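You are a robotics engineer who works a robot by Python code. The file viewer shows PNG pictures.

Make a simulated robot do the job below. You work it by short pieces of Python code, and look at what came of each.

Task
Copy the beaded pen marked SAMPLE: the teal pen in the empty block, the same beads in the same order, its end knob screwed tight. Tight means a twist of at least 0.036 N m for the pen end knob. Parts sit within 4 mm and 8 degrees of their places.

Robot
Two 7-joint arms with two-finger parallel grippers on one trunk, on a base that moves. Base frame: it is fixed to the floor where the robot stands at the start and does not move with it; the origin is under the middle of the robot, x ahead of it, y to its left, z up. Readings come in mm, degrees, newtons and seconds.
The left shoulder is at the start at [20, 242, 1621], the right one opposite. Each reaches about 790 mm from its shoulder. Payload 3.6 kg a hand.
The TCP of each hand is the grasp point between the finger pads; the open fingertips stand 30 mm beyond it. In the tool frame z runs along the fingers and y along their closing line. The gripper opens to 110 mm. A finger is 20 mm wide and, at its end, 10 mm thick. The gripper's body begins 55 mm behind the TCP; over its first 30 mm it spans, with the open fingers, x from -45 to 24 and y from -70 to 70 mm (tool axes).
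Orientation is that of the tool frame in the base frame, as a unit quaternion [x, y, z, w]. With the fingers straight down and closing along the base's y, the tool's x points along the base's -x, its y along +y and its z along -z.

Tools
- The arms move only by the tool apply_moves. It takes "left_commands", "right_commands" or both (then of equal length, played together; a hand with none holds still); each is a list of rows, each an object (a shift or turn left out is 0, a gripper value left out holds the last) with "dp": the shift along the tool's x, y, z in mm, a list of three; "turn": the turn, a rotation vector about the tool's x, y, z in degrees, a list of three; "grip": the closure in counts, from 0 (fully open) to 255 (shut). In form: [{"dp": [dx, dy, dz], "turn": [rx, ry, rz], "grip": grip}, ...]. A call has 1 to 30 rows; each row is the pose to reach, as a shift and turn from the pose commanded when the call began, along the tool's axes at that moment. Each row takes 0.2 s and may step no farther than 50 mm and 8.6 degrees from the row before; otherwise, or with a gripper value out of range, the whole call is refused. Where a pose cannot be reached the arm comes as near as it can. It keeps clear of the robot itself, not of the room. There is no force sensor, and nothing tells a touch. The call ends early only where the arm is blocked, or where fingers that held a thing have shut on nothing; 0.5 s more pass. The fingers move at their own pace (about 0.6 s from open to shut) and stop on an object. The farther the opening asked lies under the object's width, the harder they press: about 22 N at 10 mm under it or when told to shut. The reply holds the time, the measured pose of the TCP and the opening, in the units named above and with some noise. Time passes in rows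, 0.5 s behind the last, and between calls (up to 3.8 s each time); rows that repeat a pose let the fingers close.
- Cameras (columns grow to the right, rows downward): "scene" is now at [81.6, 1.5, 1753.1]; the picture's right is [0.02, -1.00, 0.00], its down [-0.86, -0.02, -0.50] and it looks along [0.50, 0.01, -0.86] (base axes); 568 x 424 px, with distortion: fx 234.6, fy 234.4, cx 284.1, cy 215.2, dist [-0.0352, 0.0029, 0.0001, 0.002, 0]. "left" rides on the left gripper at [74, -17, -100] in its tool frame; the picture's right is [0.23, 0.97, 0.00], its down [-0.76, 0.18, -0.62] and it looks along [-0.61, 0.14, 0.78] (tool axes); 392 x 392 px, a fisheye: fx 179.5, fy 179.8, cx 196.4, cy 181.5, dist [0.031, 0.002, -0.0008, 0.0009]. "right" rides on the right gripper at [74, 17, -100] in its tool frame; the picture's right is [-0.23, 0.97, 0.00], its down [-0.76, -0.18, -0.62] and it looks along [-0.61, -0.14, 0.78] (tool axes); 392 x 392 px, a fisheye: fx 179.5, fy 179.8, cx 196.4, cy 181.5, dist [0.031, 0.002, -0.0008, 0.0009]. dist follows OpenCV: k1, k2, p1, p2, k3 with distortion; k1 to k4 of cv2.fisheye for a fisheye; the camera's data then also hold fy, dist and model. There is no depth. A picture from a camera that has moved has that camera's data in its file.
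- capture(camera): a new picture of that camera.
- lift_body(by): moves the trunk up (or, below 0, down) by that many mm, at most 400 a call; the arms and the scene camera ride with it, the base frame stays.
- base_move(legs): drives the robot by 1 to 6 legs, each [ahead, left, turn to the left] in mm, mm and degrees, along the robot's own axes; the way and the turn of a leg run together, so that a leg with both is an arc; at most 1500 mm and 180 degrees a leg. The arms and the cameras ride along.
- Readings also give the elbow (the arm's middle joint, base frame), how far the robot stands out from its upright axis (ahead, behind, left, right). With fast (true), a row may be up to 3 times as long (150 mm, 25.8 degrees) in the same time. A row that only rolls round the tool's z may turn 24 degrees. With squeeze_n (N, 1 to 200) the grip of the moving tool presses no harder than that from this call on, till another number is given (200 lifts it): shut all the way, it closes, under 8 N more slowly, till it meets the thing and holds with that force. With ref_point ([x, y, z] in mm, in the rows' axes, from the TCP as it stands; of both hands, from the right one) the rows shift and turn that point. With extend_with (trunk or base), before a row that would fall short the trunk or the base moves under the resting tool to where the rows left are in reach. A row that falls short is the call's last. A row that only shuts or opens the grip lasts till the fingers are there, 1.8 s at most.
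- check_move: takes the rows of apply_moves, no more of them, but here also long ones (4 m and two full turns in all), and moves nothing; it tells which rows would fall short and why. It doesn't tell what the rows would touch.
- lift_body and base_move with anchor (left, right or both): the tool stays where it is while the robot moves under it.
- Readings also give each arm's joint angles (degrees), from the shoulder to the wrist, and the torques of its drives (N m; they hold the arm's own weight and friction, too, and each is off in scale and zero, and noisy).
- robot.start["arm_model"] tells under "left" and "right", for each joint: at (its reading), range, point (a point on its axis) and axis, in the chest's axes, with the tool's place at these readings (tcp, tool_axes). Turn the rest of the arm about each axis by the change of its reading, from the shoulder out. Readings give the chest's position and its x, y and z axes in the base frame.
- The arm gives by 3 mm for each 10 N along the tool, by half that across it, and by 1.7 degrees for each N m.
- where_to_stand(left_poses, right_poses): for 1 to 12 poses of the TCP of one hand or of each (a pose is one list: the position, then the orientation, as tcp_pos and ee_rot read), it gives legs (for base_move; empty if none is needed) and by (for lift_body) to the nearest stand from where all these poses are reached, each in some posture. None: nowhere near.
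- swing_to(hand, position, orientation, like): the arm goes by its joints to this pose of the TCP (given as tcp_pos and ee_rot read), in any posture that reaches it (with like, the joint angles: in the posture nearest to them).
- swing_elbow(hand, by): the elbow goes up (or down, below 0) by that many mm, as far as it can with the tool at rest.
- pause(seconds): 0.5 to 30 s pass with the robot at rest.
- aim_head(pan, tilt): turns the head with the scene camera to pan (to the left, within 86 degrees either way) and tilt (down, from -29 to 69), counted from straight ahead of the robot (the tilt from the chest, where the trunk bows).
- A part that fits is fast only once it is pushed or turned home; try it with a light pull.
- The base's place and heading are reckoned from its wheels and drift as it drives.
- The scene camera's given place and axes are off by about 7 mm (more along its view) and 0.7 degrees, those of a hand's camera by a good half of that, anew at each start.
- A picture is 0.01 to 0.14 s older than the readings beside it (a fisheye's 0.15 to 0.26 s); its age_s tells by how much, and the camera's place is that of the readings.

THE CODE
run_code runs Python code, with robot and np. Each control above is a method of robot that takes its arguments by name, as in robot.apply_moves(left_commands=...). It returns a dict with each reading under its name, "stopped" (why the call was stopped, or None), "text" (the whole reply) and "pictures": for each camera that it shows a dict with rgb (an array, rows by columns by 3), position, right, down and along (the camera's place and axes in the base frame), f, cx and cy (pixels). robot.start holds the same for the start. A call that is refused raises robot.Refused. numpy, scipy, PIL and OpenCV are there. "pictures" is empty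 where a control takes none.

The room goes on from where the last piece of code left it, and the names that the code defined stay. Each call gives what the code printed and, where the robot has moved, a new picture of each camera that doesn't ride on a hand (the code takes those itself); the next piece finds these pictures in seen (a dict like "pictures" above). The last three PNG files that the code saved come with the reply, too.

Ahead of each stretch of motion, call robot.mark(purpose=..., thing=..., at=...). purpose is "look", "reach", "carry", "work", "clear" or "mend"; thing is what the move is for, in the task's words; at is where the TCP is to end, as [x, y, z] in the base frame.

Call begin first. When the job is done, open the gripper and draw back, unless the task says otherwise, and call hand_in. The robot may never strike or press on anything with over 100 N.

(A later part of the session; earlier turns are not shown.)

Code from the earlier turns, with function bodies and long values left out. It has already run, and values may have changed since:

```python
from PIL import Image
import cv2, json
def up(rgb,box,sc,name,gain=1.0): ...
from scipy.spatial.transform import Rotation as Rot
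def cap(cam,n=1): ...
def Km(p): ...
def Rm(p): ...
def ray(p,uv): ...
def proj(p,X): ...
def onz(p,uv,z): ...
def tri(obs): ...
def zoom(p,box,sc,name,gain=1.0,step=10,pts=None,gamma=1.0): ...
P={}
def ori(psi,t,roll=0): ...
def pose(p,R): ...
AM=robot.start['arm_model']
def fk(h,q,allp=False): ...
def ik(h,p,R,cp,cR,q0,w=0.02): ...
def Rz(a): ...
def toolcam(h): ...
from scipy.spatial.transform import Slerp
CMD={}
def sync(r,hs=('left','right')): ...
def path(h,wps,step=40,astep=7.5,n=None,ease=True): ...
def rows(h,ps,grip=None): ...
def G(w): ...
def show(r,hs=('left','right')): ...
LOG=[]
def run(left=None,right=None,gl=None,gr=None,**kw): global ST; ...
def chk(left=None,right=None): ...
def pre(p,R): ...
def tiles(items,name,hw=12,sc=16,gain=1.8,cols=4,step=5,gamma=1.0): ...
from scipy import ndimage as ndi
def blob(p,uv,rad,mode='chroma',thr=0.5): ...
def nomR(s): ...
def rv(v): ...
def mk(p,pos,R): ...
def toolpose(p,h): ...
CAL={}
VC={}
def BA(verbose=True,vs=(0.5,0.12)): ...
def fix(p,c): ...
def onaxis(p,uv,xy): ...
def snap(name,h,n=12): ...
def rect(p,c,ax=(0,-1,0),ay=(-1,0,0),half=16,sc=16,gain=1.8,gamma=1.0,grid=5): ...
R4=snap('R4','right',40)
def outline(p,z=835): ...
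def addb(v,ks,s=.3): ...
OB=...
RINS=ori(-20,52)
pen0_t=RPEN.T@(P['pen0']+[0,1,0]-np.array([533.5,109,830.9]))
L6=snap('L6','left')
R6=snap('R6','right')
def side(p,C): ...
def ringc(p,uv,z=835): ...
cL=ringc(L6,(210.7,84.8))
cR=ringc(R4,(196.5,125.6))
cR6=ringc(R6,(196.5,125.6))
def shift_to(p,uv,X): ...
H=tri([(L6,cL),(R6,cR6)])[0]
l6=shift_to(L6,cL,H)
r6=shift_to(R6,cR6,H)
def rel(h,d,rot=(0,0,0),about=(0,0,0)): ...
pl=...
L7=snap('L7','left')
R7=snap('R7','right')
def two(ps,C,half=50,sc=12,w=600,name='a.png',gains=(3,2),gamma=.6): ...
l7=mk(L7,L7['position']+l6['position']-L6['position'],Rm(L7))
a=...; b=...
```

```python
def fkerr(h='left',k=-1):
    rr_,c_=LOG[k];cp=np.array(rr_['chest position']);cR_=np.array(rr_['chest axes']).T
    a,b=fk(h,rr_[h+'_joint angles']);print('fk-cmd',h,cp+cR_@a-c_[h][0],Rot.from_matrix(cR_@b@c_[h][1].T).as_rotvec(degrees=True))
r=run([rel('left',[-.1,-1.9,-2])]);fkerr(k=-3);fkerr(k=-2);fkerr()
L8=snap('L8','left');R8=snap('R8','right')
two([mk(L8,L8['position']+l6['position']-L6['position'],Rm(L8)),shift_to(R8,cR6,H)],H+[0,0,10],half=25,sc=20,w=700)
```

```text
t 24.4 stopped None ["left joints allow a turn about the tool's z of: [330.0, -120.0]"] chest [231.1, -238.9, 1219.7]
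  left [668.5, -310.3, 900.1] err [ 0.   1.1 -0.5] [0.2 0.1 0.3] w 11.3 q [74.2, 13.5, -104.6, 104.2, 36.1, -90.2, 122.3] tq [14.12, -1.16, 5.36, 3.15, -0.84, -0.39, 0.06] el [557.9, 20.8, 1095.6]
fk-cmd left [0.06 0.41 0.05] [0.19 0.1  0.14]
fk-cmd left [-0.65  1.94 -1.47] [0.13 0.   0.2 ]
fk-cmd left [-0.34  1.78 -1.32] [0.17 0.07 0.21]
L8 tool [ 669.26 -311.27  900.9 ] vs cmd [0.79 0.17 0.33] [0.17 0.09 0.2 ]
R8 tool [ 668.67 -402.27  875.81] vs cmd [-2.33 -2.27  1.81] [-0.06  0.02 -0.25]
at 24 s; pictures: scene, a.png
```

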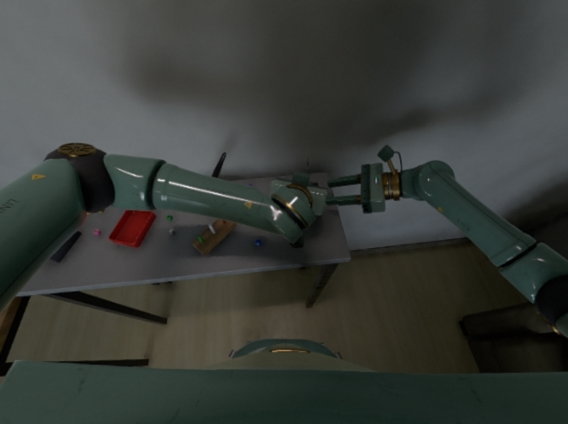

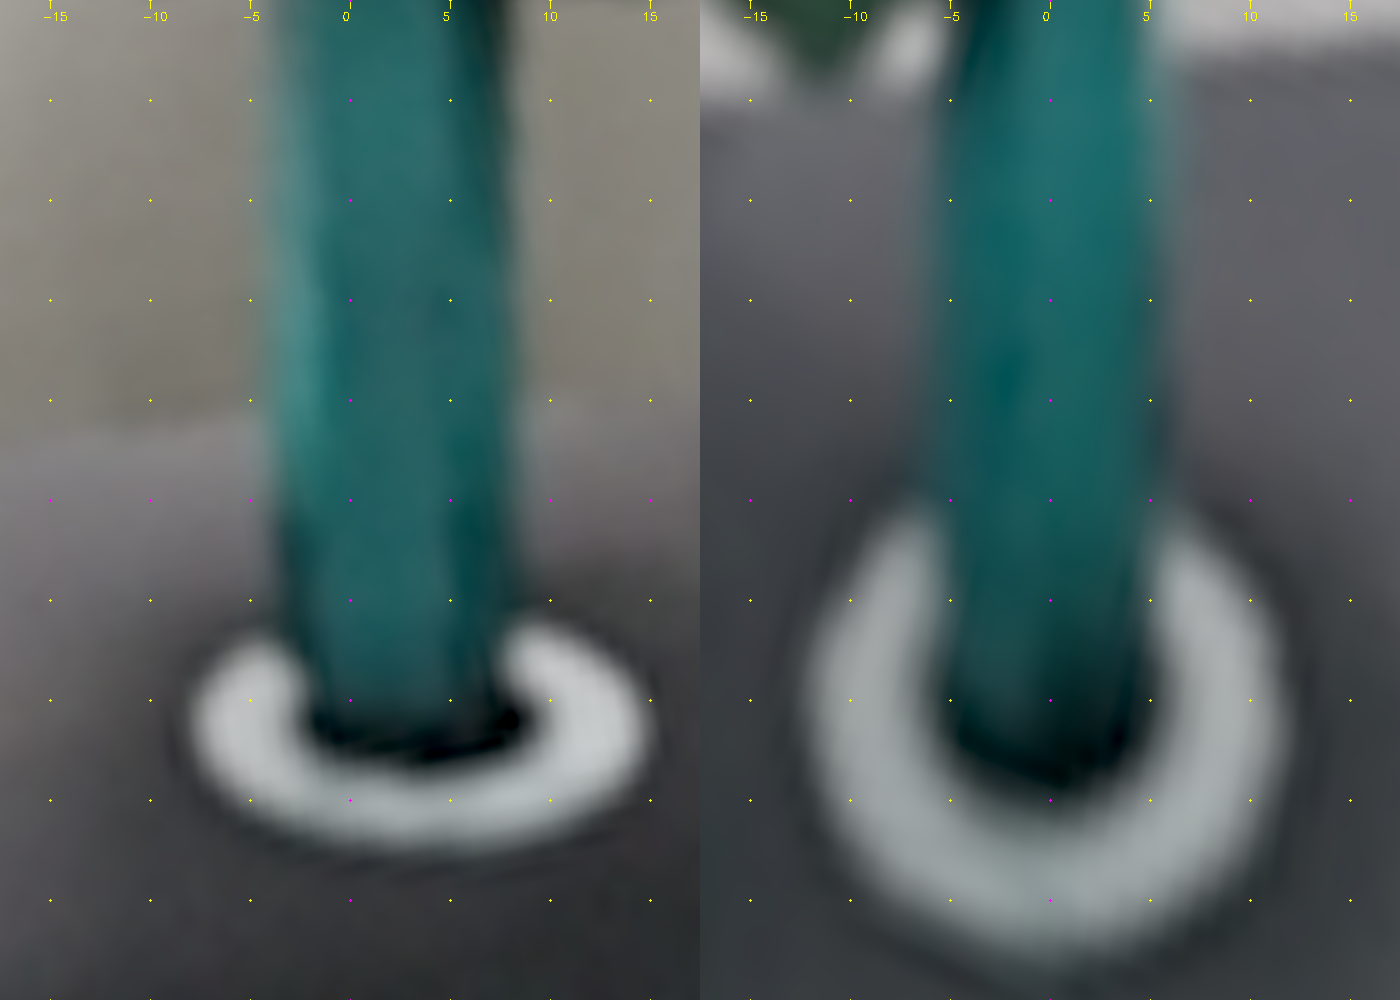

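```python
r=run([rel('left',[-.1,-1.0,-1])]);fkerr()
L9=snap('L9','left');R9=snap('R9','right')
two([mk(L9,L9['position']+l6['position']-L6['position'],Rm(L9)),shift_to(R9,cR6,H)],H+[0,0,10],half=25,sc=20,w=700)
```

```text
t 24.9 stopped None ["left joints allow a turn about the tool's z of: [330.0, -120.0]"] chest [230.9, -238.5, 1219.7]
  left [669.6, -311.5, 899.3] err [ 1.2  0.9 -0.3] [ 0.3 -0.1  0.3] w 11.3 q [74.0, 13.3, -104.6, 104.0, 36.0, -90.5, 122.4] tq [13.42, -2.06, 5.27, 3.39, -0.53, -0.01, 0.12] el [557.6, 18.0, 1092.0]
fk-cmd left [-0.65  2.65 -1.06] [ 0.27 -0.07  0.33]
L9 tool [ 669.93 -309.67  898.76] vs cmd [ 1.56  2.76 -0.81] [ 0.35 -0.07  0.33]
R9 tool [ 668.58 -402.01  875.99] vs cmd [-2.42 -2.01  1.99] [-0.08  0.01 -0.24]
at 25 s; pictures: scene, a.png
```

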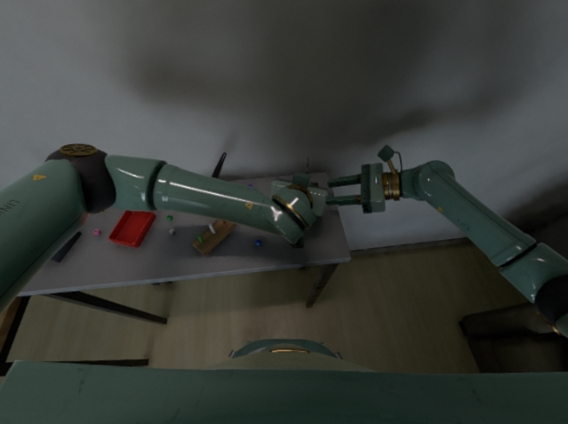

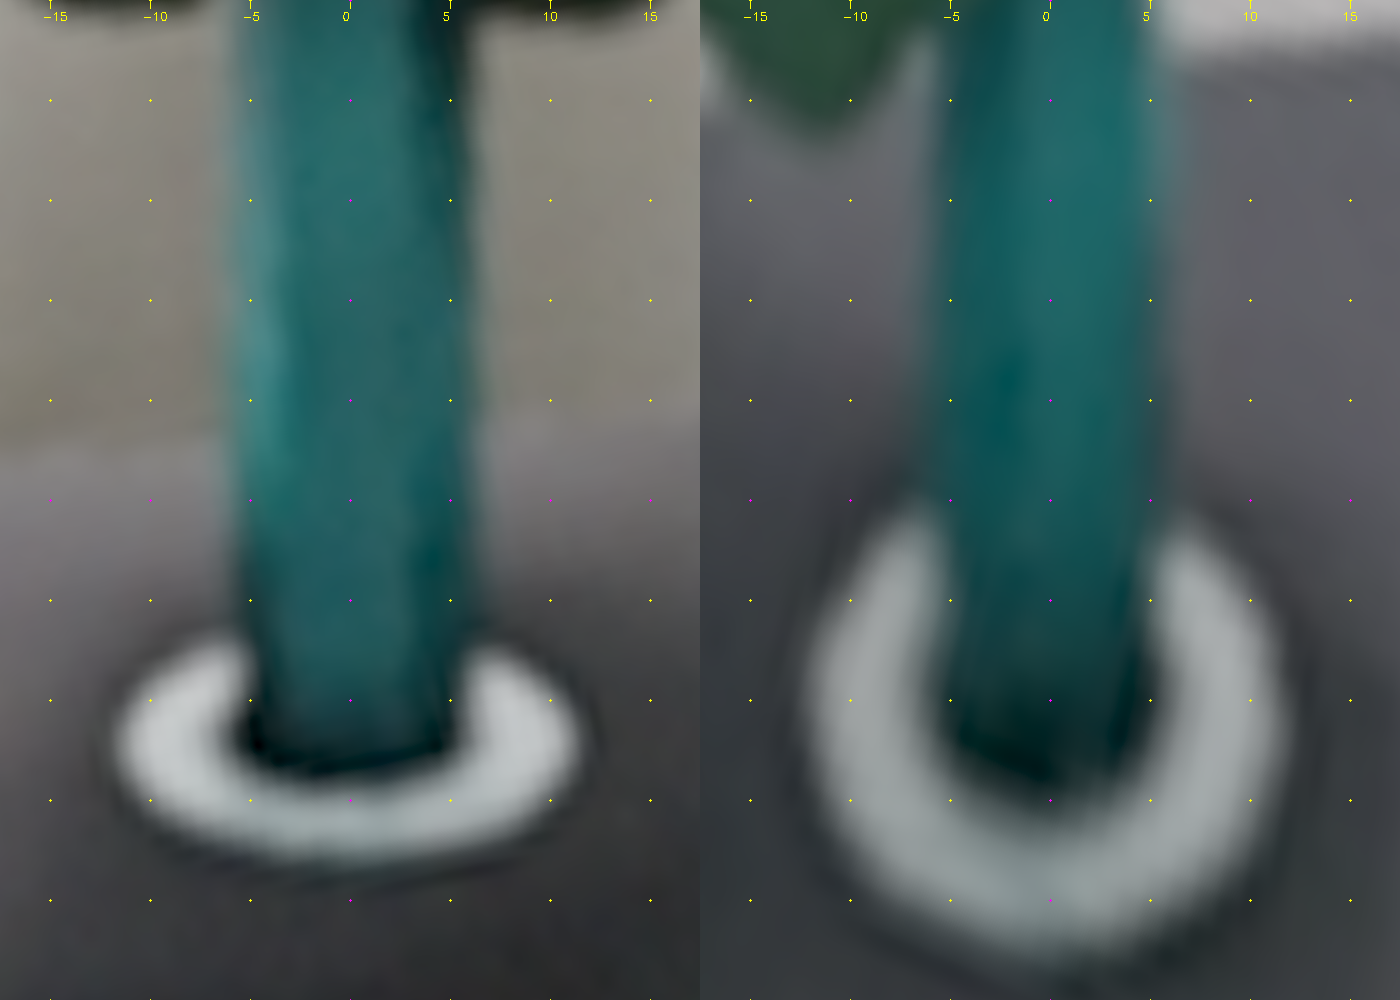

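```python
def jac(h,rr_,pt=(0,0,24)):
    m=AM[h];q=rr_[h+'_joint angles'];R=np.eye(3);t=np.zeros(3);A=[];Pq=[];Rs=[]
    cR_=np.array(rr_['chest axes']).T
    for i in range(7):
        p=np.array(m['point'][i]);a=np.array(m['axis'][i]);Pq.append(cR_@(R@p+t));A.append(cR_@R@a)
        Ri=cv2.Rodrigues(a*np.radians(q[i]-m['at'][i]))[0];t=R@(p-Ri@p)+t;R=R@Ri;Rs.append(cR_@R)
    X=cR_@(R@(np.array(m['tcp'])+np.array(m['tool_axes']).T@np.array(pt))+t)
    return np.array([np.cross(a,X-p)/1000 for a,p in zip(A,Pq)]),np.array(A),Rs
def force(base,h='left',rr_=None):
    rr_=rr_ or LOG[-1][0];J=jac(h,rr_)[0];w=1/np.array([.35,.35,.15,.15,.1,.1,.05])
    return np.linalg.lstsq(J*w[:,None],(np.array(rr_[h+'_joint torques'])-base)*w,rcond=None)[0]
def tq(k=-1,h='left'): return np.array(LOG[k][0][h+'_joint torques'])
base=(tq(-2)+tq(-3))/2
robot.mark(purpose='work',thing='teal pen',at=[668,-312,877])
r=run([rel('left',[0,0,-z]) for z in(2,5,9,13,17)]);fkerr();print('F',force(base))
L10=snap('L10','left');R10=snap('R10','right')
def bycmd(p,h='left',off=(0,0,0)):
    t,R=CMD[h];c=CAL['TC'][h];return mk(p,t+np.array(off)+R@c['position'],R@Rm(c))
two([bycmd(L10,off=(1,1.7,1)),shift_to(R10,cR6,H)],H+[0,0,30],half=45,sc=12,w=600)
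```

```text
t 26.3 stopped None ["left joints allow a turn about the tool's z of: [330.0, -120.0]"] chest [230.7, -238.6, 1220.2]
  left [669.0, -311.3, 884.8] err [0.6 1.1 2.2] [-0.  -0.6  0.2] w 11.3 q [73.0, 12.8, -106.4, 102.0, 32.9, -88.5, 123.4] tq [10.48, -1.58, 3.05, 2.91, 0.56, 0.46, 0.02] el [556.5, 14.5, 1086.1]
fk-cmd left [-0.41  2.45  1.39] [ 0.01 -0.66  0.21]
F [-0.69 -1.71 -7.55]
L10 tool [ 670.48 -311.44  885.59] vs cmd [2.11 1.   3.02] [ 0.01 -0.62  0.17]
R10 tool [ 668.47 -402.08  875.8 ] vs cmd [-2.53 -2.08  1.8 ] [-0.06  0.02 -0.24]
at 26 s; pictures: scene, a.png
```

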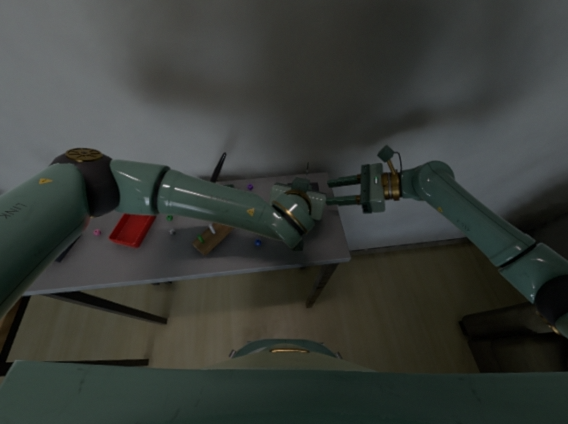

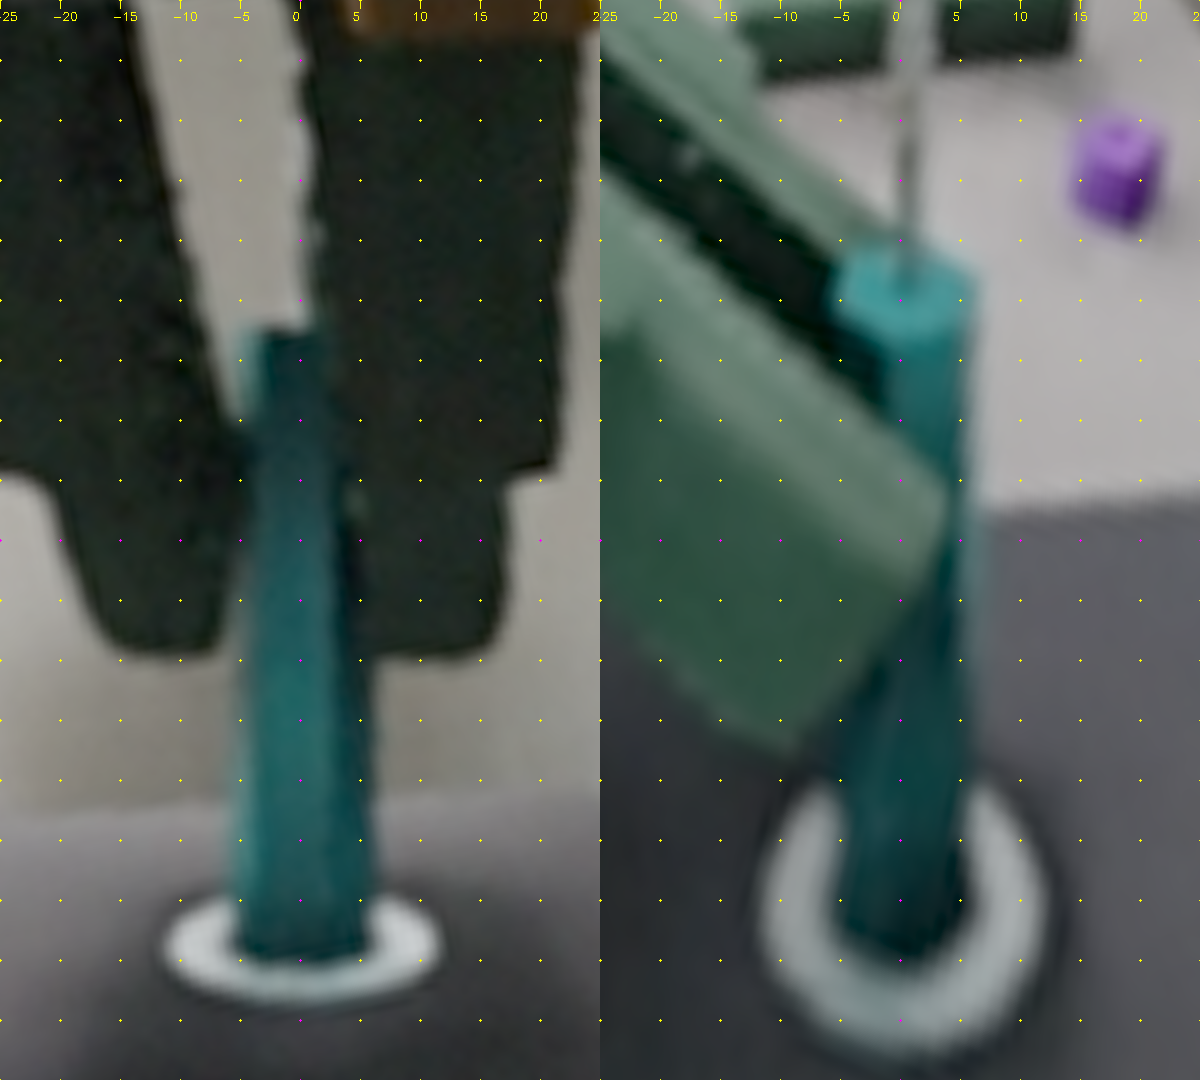

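```python
r=run([rel('left',[0,0,-z]) for z in(3,6,9,11,12)]);fkerr();print('F',force(base))
L11=snap('L11','left');R11=snap('R11','right')
two([bycmd(L11,off=(1,1.7,4)),shift_to(R11,cR6,H)],H+[0,0,30],half=45,sc=12,w=600)
SH=P['shole']
two([VC['L3'],VC['S2'],VC['R2']],SH+[0,0,60],half=70,sc=8,w=400,name='b.png',gains=(2,2,2),gamma=.8)
```

```text
t 27.4 stopped None ["left joints allow a turn about the tool's z of: [330.0, -120.0]"] chest [229.2, -238.7, 1221.4]
  left [668.8, -309.3, 878.9] err [0.4 3.1 8.3] [-0.1 -1.   0.3] w 11.3 q [72.0, 12.6, -106.7, 100.8, 31.1, -87.7, 123.5] tq [5.84, -0.37, -0.13, 1.15, 1.92, 1.15, 0.08] el [553.9, 17.2, 1082.5]
fk-cmd left [-0.54  2.3   7.91] [-0.13 -1.16  0.3 ]
F [  1.8   -2.91 -18.62]
L11 tool [ 669.39 -311.1   879.4 ] vs cmd [1.03 1.34 8.83] [-0.18 -1.19  0.19]
R11 tool [ 667.39 -399.35  876.11] vs cmd [-3.61  0.65  2.11] [-0.15 -0.15 -0.15]
at 27 s; pictures: scene, a.png, b.png
```

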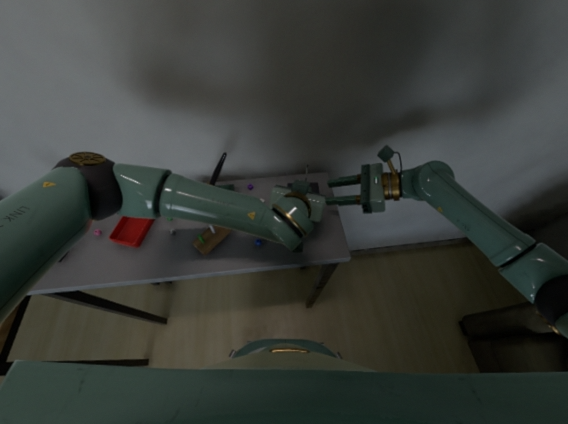

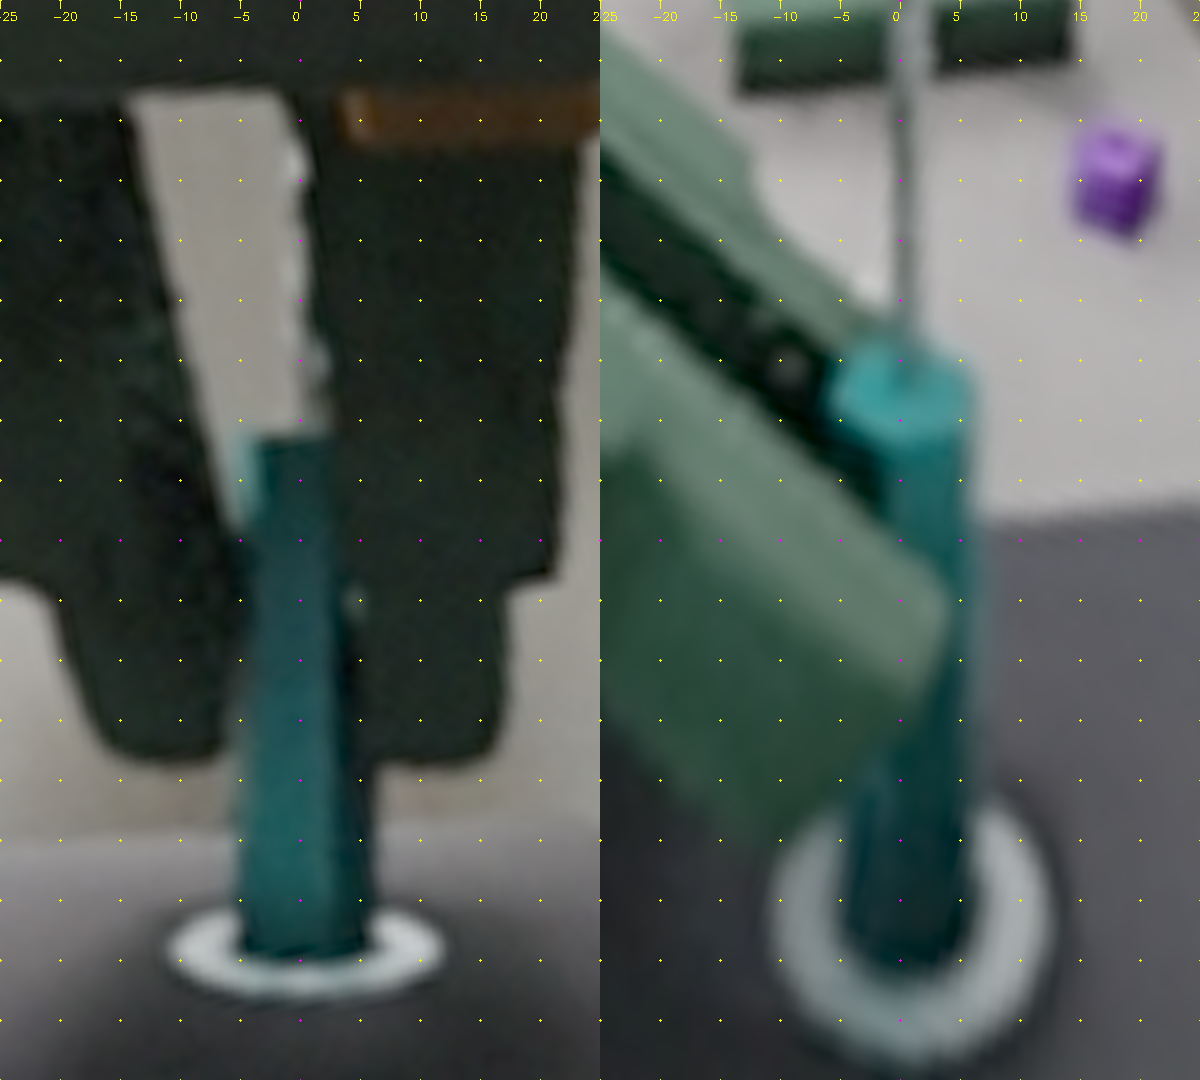

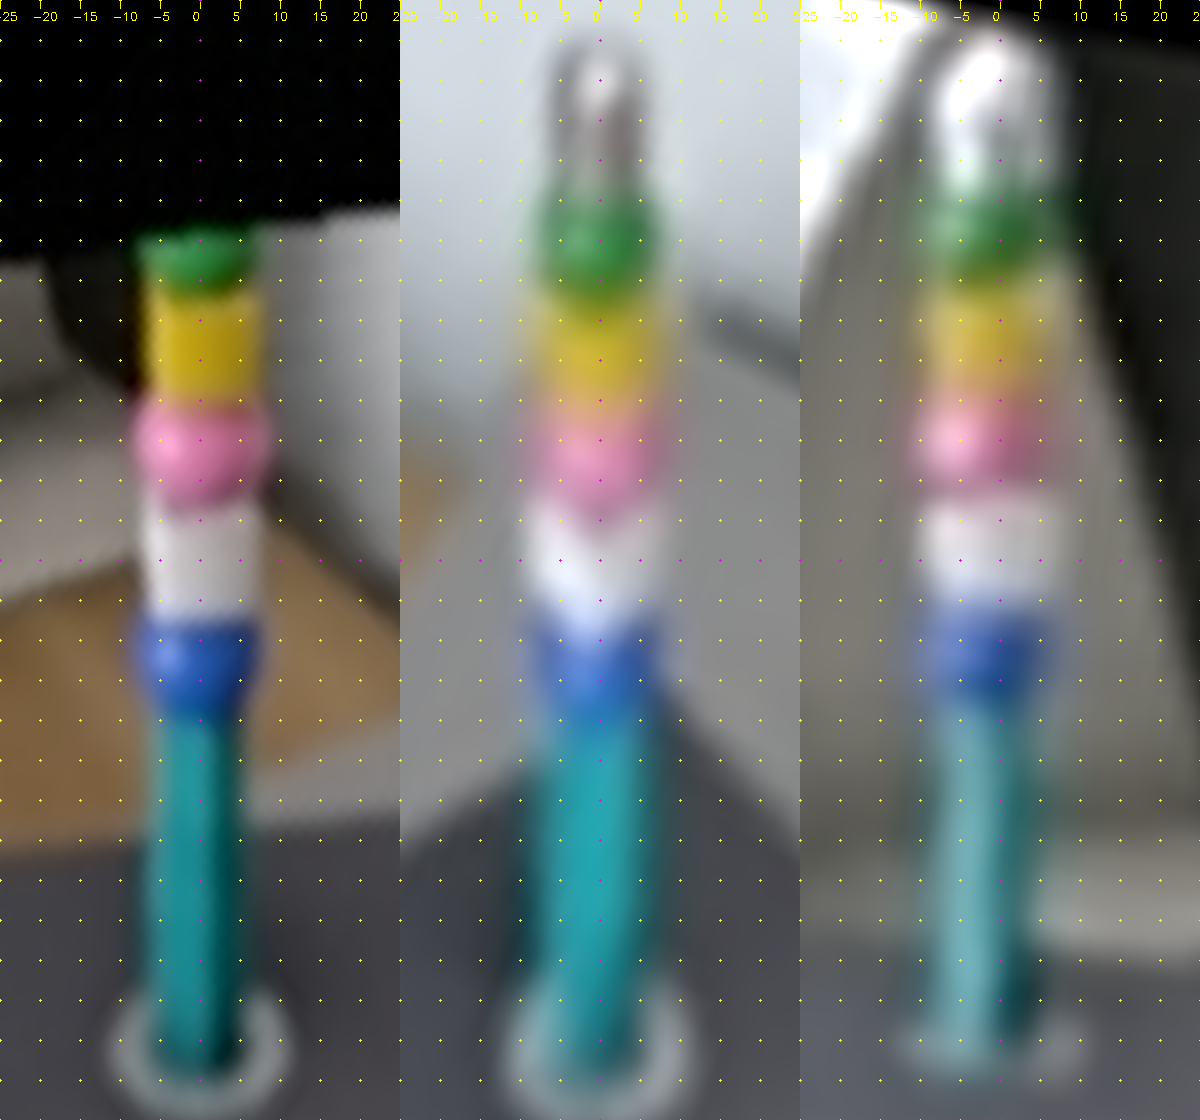

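```python
r=run([rel('left',[0,0,z]) for z in(4,8,10.4)]);fkerr();print('F',force(base))
L12=snap('L12','left');R12=snap('R12','right')
two([bycmd(L12,off=(1,1.7,1)),shift_to(R12,cR6,H)],H+[0,0,30],half=45,sc=12,w=600)
```

```text
t 28.2 stopped None ["left joints allow a turn about the tool's z of: [330.0, -120.0]"] chest [231.2, -239.5, 1220.9]
  left [670.2, -311.3, 879.3] err [ 1.8  1.1 -1.7] [ 0.2 -0.   0.3] w 11.3 q [72.3, 12.8, -106.2, 101.4, 32.7, -87.8, 122.7] tq [15.24, -1.28, 6.02, 4.26, -0.82, -0.31, 0.03] el [553.9, 19.1, 1081.5]
fk-cmd left [-0.96  1.8  -2.03] [ 0.2  -0.01  0.13]
F [-2.72  0.94  3.41]
L12 tool [ 669.78 -310.92  879.34] vs cmd [ 1.41  1.52 -1.63] [ 0.19 -0.12  0.22]
R12 tool [ 669.15 -401.61  875.49] vs cmd [-1.85 -1.61  1.49] [-0.08  0.11 -0.19]
at 28 s; pictures: scene, a.png
```

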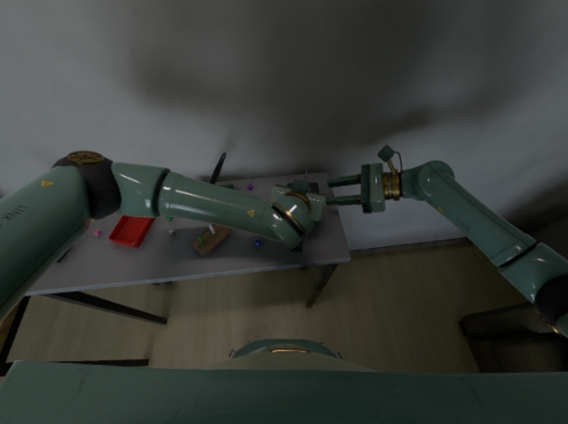

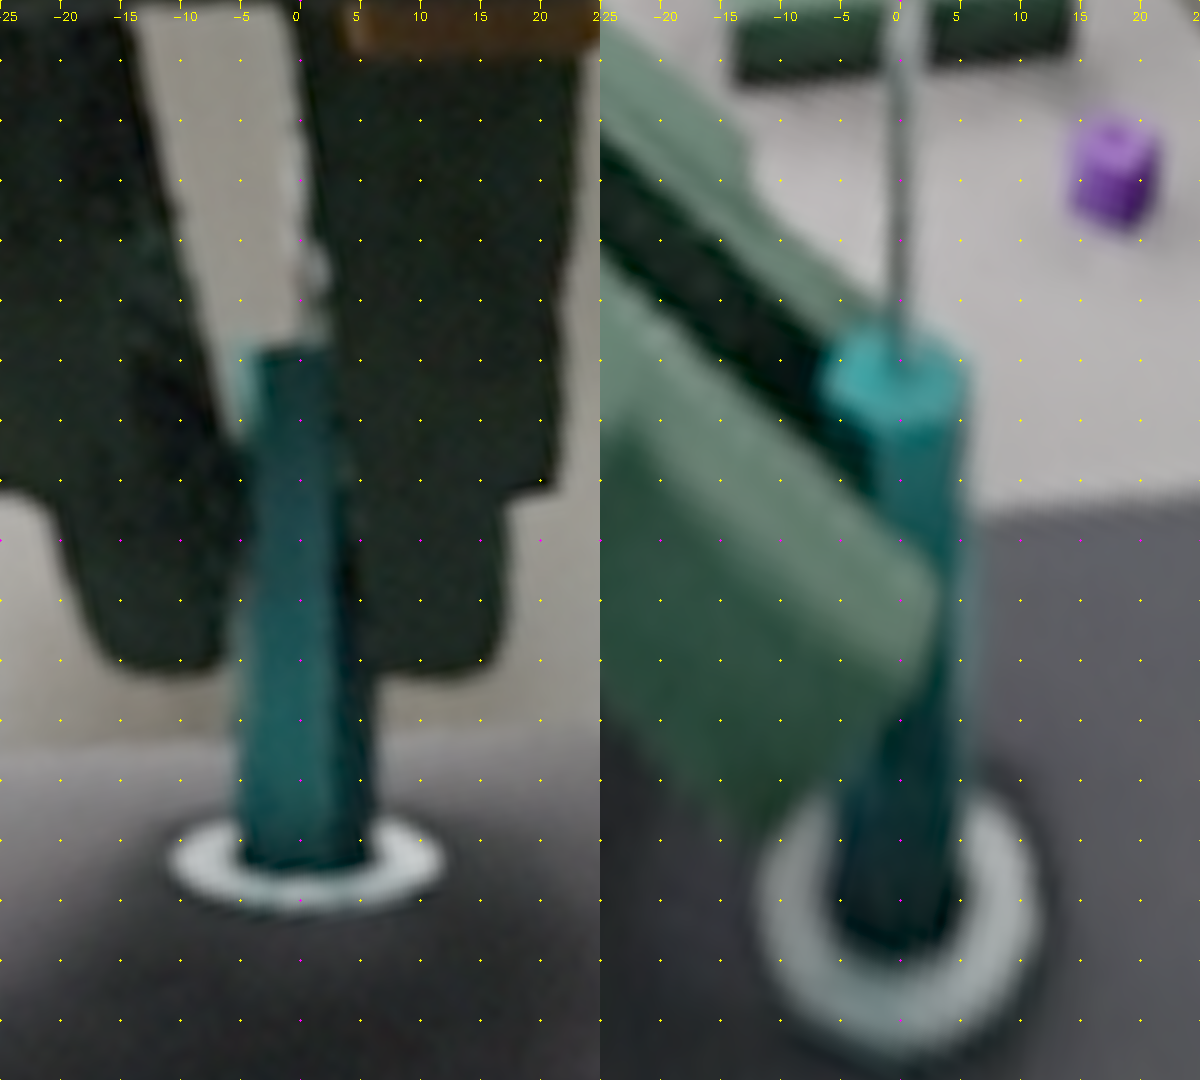

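```python
RB=ori(-55,0)
p0=CMD['left'][0]
robot.mark(purpose='clear',thing='teal pen',at=[float(v) for v in p0-RINS[:,2]*30])
pl=[rel('left',[0,0,-1.2])]
r=run(pl,gl=G(30))
sl=Slerp([0,1],Rot.from_matrix([CMD['left'][1],RB]))
pl=path('left',[(p0-RINS[:,2]*30,CMD['left'][1]),([600,-250,895],sl(.55).as_matrix()),([578,-198,865],RB),([577.5,-197.5,852],RB)],step=30)
print(len(pl));c=robot.check_move(left_commands=rows('left',pl));print(c['text'])
if 'every row' in c['text']:
    robot.mark(purpose='reach',thing='blue bead',at=[578,-197,831])
    r=run(pl);fkerr()
    L13=snap('L13','left');R13=snap('R13','right',30)
    zoom(L13,(40,0,392,230),4,'l.png',2,step=20,pts=proj(L13,[P[k] for k in('blue','red','white')]))
    zoom(R13,(140,0,215,75),14,'r.png',1.5,step=5,gamma=.7)
```

```text
t 29.0 stopped None ["left joints allow a turn about the tool's z of: [330.0, -120.0]"] chest [230.9, -239.3, 1221.3]
  left [670.0, -311.6, 879.2] err [ 1.6  0.8 -0.6] [0.3 0.2 0.2] w 30.3 q [72.2, 12.8, -106.1, 101.2, 32.7, -87.6, 122.6] tq [14.08, -1.33, 5.22, 3.33, -0.71, -0.37, 0.04] el [554.2, 16.7, 1082.9]
11
every row is in reach
t 32.3 stopped None ["left joints allow a turn about the tool's z of: [230.0, -110.0]"] chest [231.1, -239.9, 1222.2]
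  left [579.1, -194.7, 853.2] err [1.6 2.8 1.2] [-0.3  0.   0.2] w 30.3 q [85.8, 23.3, -111.2, 107.2, 95.1, -81.7, 62.9] tq [15.1, 0.3, 5.22, 2.26, 0.01, -0.08, 0.01] el [571.1, 71.7, 1153.7]
fk-cmd left [0.01 0.37 0.58] [-0.23 -0.04  0.18]
L13 tool [ 579.45 -196.99  852.86] vs cmd [1.95 0.51 0.86] [-0.17 -0.01  0.19]
R13 tool [ 668.78 -401.44  875.57] vs cmd [-2.22 -1.44  1.57] [-0.09  0.08 -0.19]
at 32 s; pictures: scene, l.png, r.png
```

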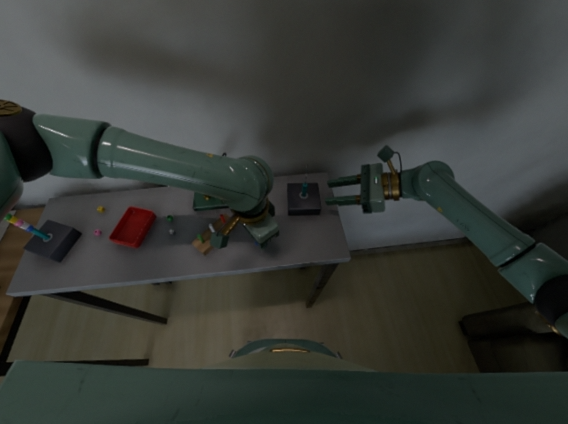

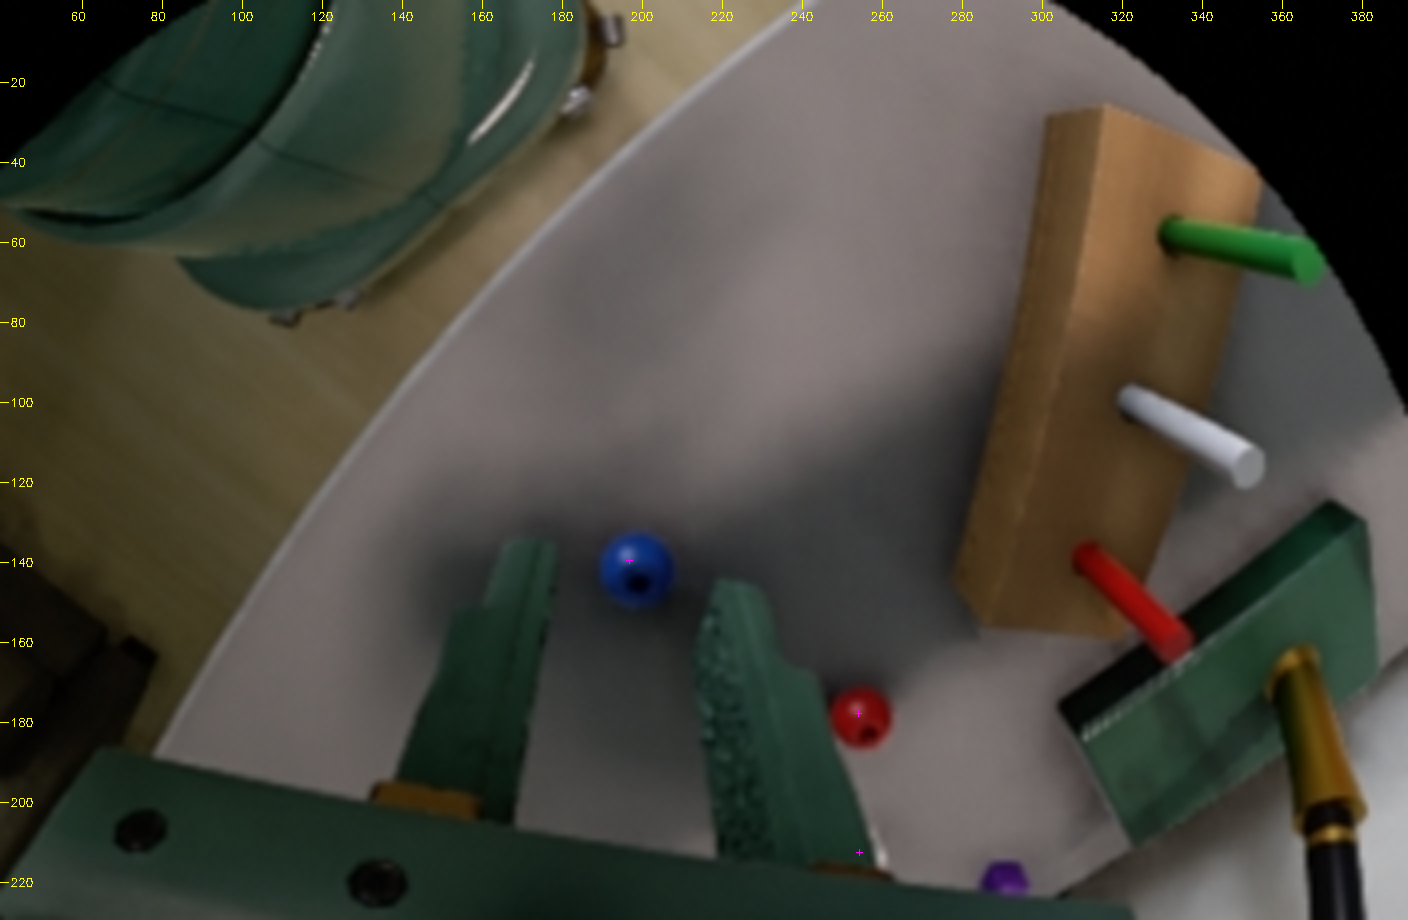

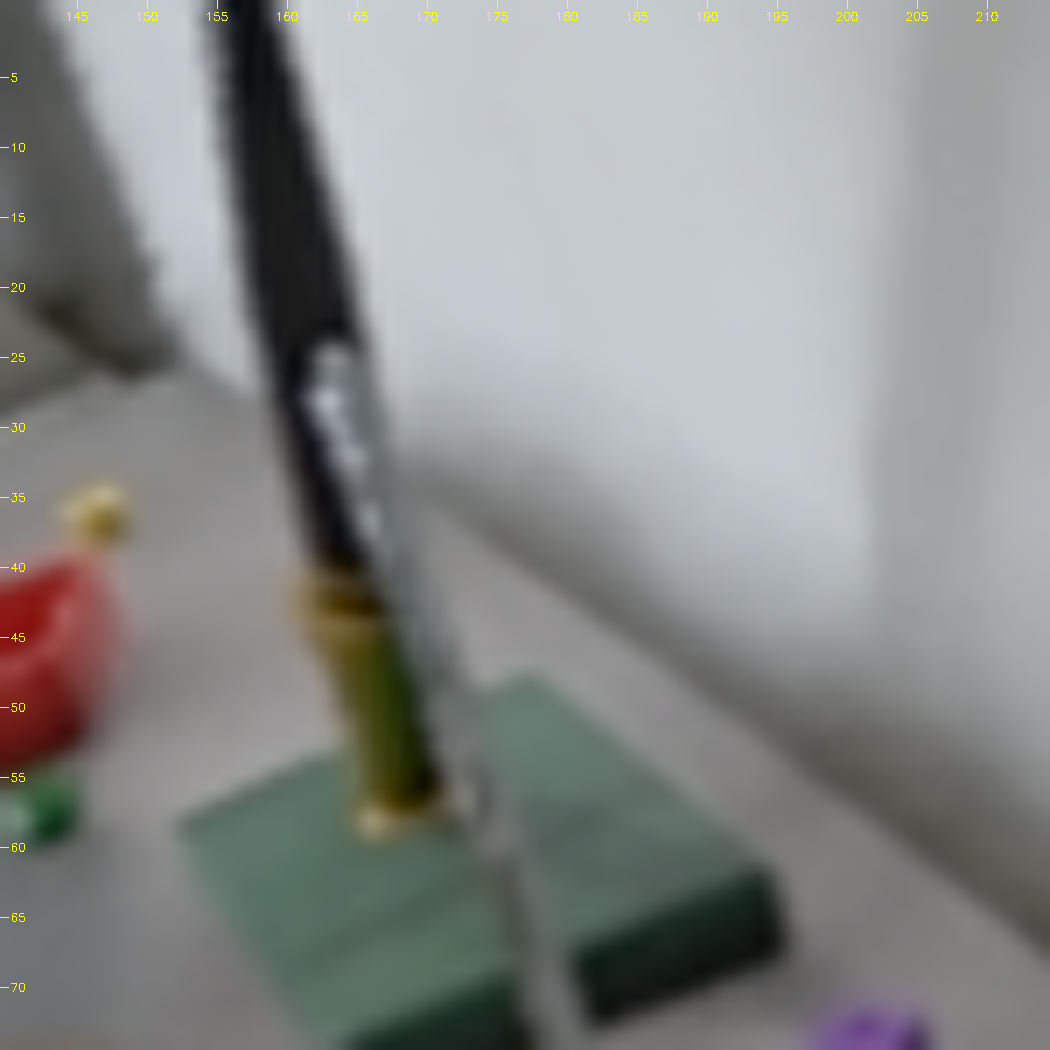

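```python
addb('L13',['blue','red']);OB.append(('L13','pinw',np.array([351.3,115.8]),.6))
addb('R13',['red','purple','green'])
OB+=[('L6','hole',cL,.3),('L6','white',np.array([328.5,81.6]),.6),('L6','deskpen',np.array([354.5,249]),.7)];addb('L6',['purple'])
BA(False,vs=(1.0,.12))
def intool(v,X,h='left'):
    p=VC[v];c=CAL['TC'][h];return c['position']+Rm(c)@(Rm(p).T@(np.array(X)-p['position']))
def tcam(p,h='left'):
    c=CAL['TC'][h];return mk(p,c['position'],Rm(c))
bt=intool('L13',P['blue']);print(bt)
uv=[o[2] for o in OB if o[0]=='L13' and o[1]=='blue'][0];bt=onz(tcam(L13),uv,bt[2]);print(bt)
def face(p,C,upv=(0,0,1)):
    d=np.array(C,float)-p['position'];d/=np.linalg.norm(d);a=np.cross(d,upv);a/=np.linalg.norm(a);return a,np.cross(d,a)
t=tcam(L13);Image.fromarray(rect(t,bt,*face(t,bt,(0,0,-1)),half=12,sc=30,gain=2.5,gamma=.7,grid=2)).save('a.png')
r13=shift_to(R13,ringc(R4,(196.5,125.6)),H)
two([r13],H+[0,0,60],half=70,sc=9,w=400,name='b.png',gains=(1.5,))
print(onaxis(r13,(163.1,24),H[:2]))
```

```text
L13 blue [198.67 141.84] [1.91 2.17] 16.6
L13 red [254.95 179.02] [0.8  1.11] 16.7
R13 red [150.    97.78] [-0.33 -0.47] 15.6
R13 purple [201.48  75.66] [-0.63 -0.07] 16.8
R13 green [142.59  57.31] [-0.04  0.05] 14.9
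L6 purple [330.79 110.63] [-0.71  1.62] 17.2
cost 46.070341020120566 
 [[-5.81 -4.76 21.78  0.13  0.27  0.  ]
 [ 0.    2.96  7.9  -0.02 -0.33  0.35]
 [-0.11  2.05  0.51 -0.1   0.12 -0.1 ]] 
 sd [0.27 0.41 0.45 0.12 0.1  0.07 0.26 0.4  0.46 0.1  0.09 0.07] [  1.06   0.86  -0.16   9.56  29.72  22.58 -62.78  24.75  45.11]
blue [ 579.13 -195.89  806.92] [0.62 0.63 0.7 ]
deskpen [ 723.23 -139.81  964.91] [1.05 1.01 0.88]
green [664.69  35.6  806.75] [0.79 0.92 0.85]
hole [ 692.08 -319.18  835.21] [0.65 0.63 0.71]
knob [621.2   21.25 806.58] [1.26 1.23 1.56]
pen0 [530.63 171.5  805.78] [0.79 0.94 0.86]
pen1 [534.05 107.28 805.77] [0.72 0.79 0.84]
pink [633.49 216.92 806.97] [0.95 1.05 0.89]
pinw [608.06 -89.61 856.19] [0.91 0.89 1.03]
purple [ 750.58 -176.53  807.07] [0.76 0.71 0.74]
red [ 649.01 -179.91  806.89] [0.64 0.63 0.72]
rod [537.68  35.4  805.77] [0.97 1.22 0.86]
shole [613.   314.13 836.29] [1.42 1.56 1.65]
white [ 696.18 -206.95  807.06] [0.84 0.79 0.81]
yellow [704.53 231.11 807.1 ] [1.06 1.03 0.83]
[ 0.2   1.47 46.18]
[ 0.11  1.6  46.18]
[ 691.73 -318.81  951.79]
at 32 s; pictures: a.png, b.png
```

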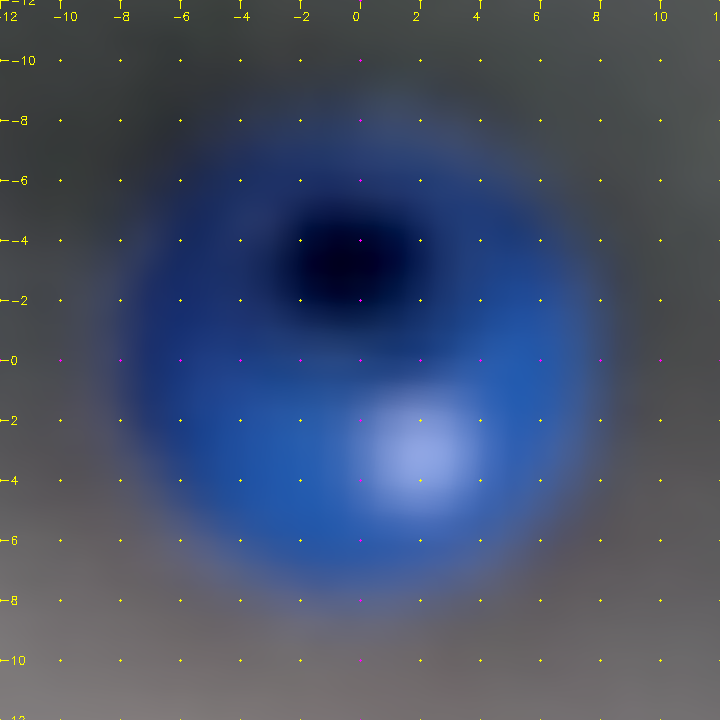

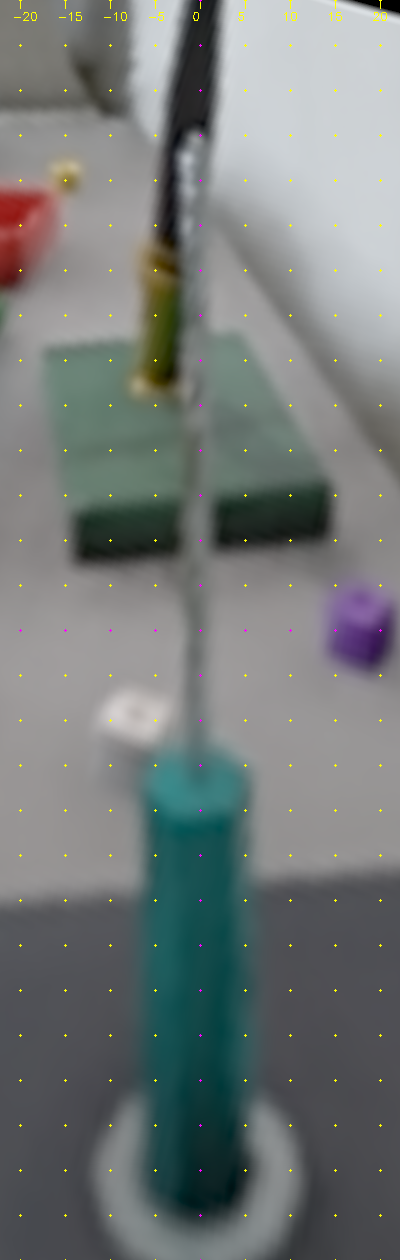

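```python
def down_grip(bt,zt=24.8,sq=8,R=None):
    p,Rc=CMD['left'];R=Rc if R is None else R
    tgt=p+Rc@np.array(bt)-R@np.array([0,0,zt])
    pl=path('left',[(tgt,R)],step=9,astep=6)
    return run(pl+pl[-1:],gl=[None]*len(pl)+[255],squeeze_n=sq)
r=down_grip(bt)
L14=snap('L14','left')
def inhand(p,c=(0,0,24.8),name='a.png',half=16,sc=22,gain=3):
    t=tcam(p);Image.fromarray(rect(t,c,*face(t,c,(0,0,-1)),half=half,sc=sc,gain=gain,gamma=.6,grid=2)).save(name)
inhand(L14)
```

```text
t 35.1 stopped None ["left joints allow a turn about the tool's z of: [230.0, -110.0]"] chest [231.0, -239.8, 1222.2]
  left [579.2, -196.3, 829.9] err [ 0.5  0.2 -0.7] [-0.1  0.1  0.1] w 15.2 q [83.0, 22.7, -111.7, 104.3, 92.6, -80.1, 61.0] tq [14.42, -0.09, 4.95, 2.18, 0.03, -0.08, 0.0] el [566.7, 69.8, 1137.1]
L14 tool [ 580.64 -196.4   831.  ] vs cmd [1.9  0.1  0.39] [-0.22  0.1   0.16]
at 35 s; pictures: scene, a.png
```

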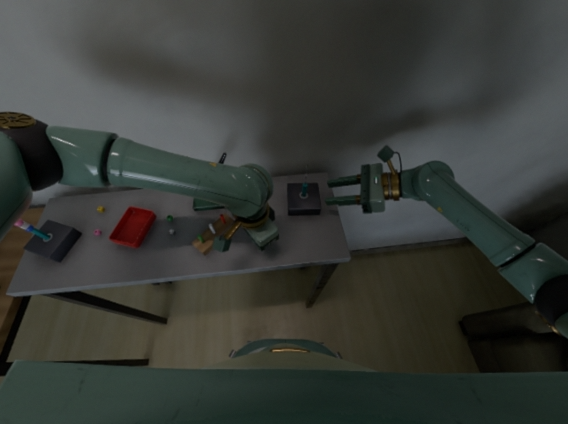

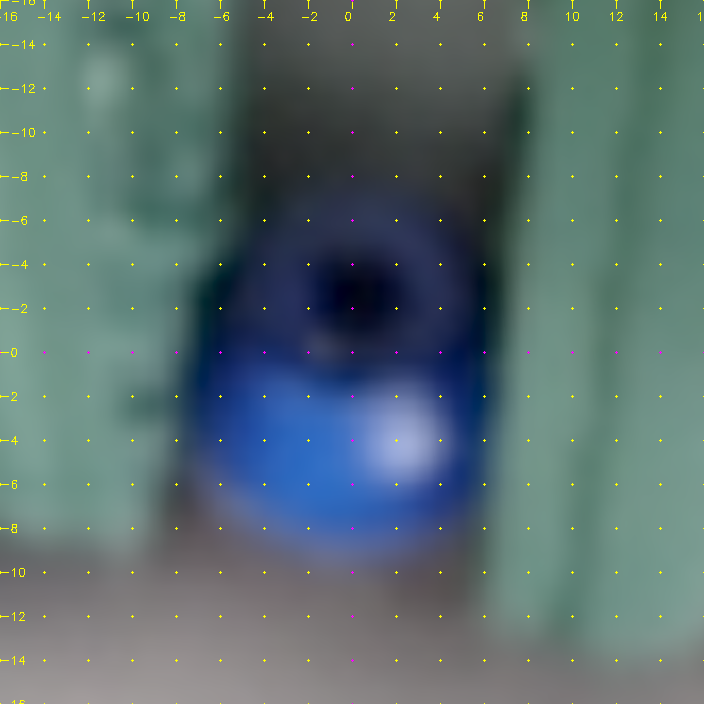

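```python
RT_=ori(-60,0)
HOV=np.array([690.7,-320.5,988.])
pl=path('left',[(CMD['left'][0]+[0,0,40],RB),([615,-238,965],RT_),([665,-292,1003],RT_),(HOV+[0,0,9],RT_),(HOV,RT_)],step=28)
robot.mark(purpose='carry',thing='blue bead',at=[691,-320,965])
r=run(pl);fkerr()
L15=snap('L15','left',20);R15=snap('R15','right',20)
TOP=np.array([691.7,-319,951.])
def both(l,r_,half=20,sc=18,name='a.png',dz=5):
    t=tcam(l);c=np.array([0,0,31.])
    Image.fromarray(np.hstack([rect(t,c,*face(t,c,(0,0,-1)),half=half,sc=sc,gain=2.5,gamma=.6,grid=2),rect(r_,TOP+[0,0,dz],*face(r_,TOP),half=half,sc=sc,gain=1.8,gamma=.6,grid=2)])).save(name)
both(L15,R15)
zoom(L15,(130,30,290,200),6,'l.png',2.2,gamma=.7)
```

```text
t 37.8 stopped None ["left joints allow a turn about the tool's z of: [230.0, -150.0]"] chest [231.2, -239.9, 1222.2]
  left [692.0, -320.1, 988.7] err [1.3 0.4 0.7] [ 0.2  0.  -0.1] w 15.2 q [97.9, 0.1, -100.1, 68.5, 124.4, -97.3, 42.5] tq [18.11, 0.92, 5.09, 0.38, -0.11, 0.0, 0.07] el [582.9, -57.0, 1222.2]
fk-cmd left [ 0.71 -0.34  0.64] [ 0.08  0.   -0.17]
L15 tool [ 692.66 -320.36  988.65] vs cmd [1.96 0.14 0.65] [ 0.1   0.07 -0.04]
R15 tool [ 668.88 -401.45  875.67] vs cmd [-2.12 -1.45  1.67] [-0.1   0.08 -0.18]
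at 38 s; pictures: scene, a.png, l.png
```

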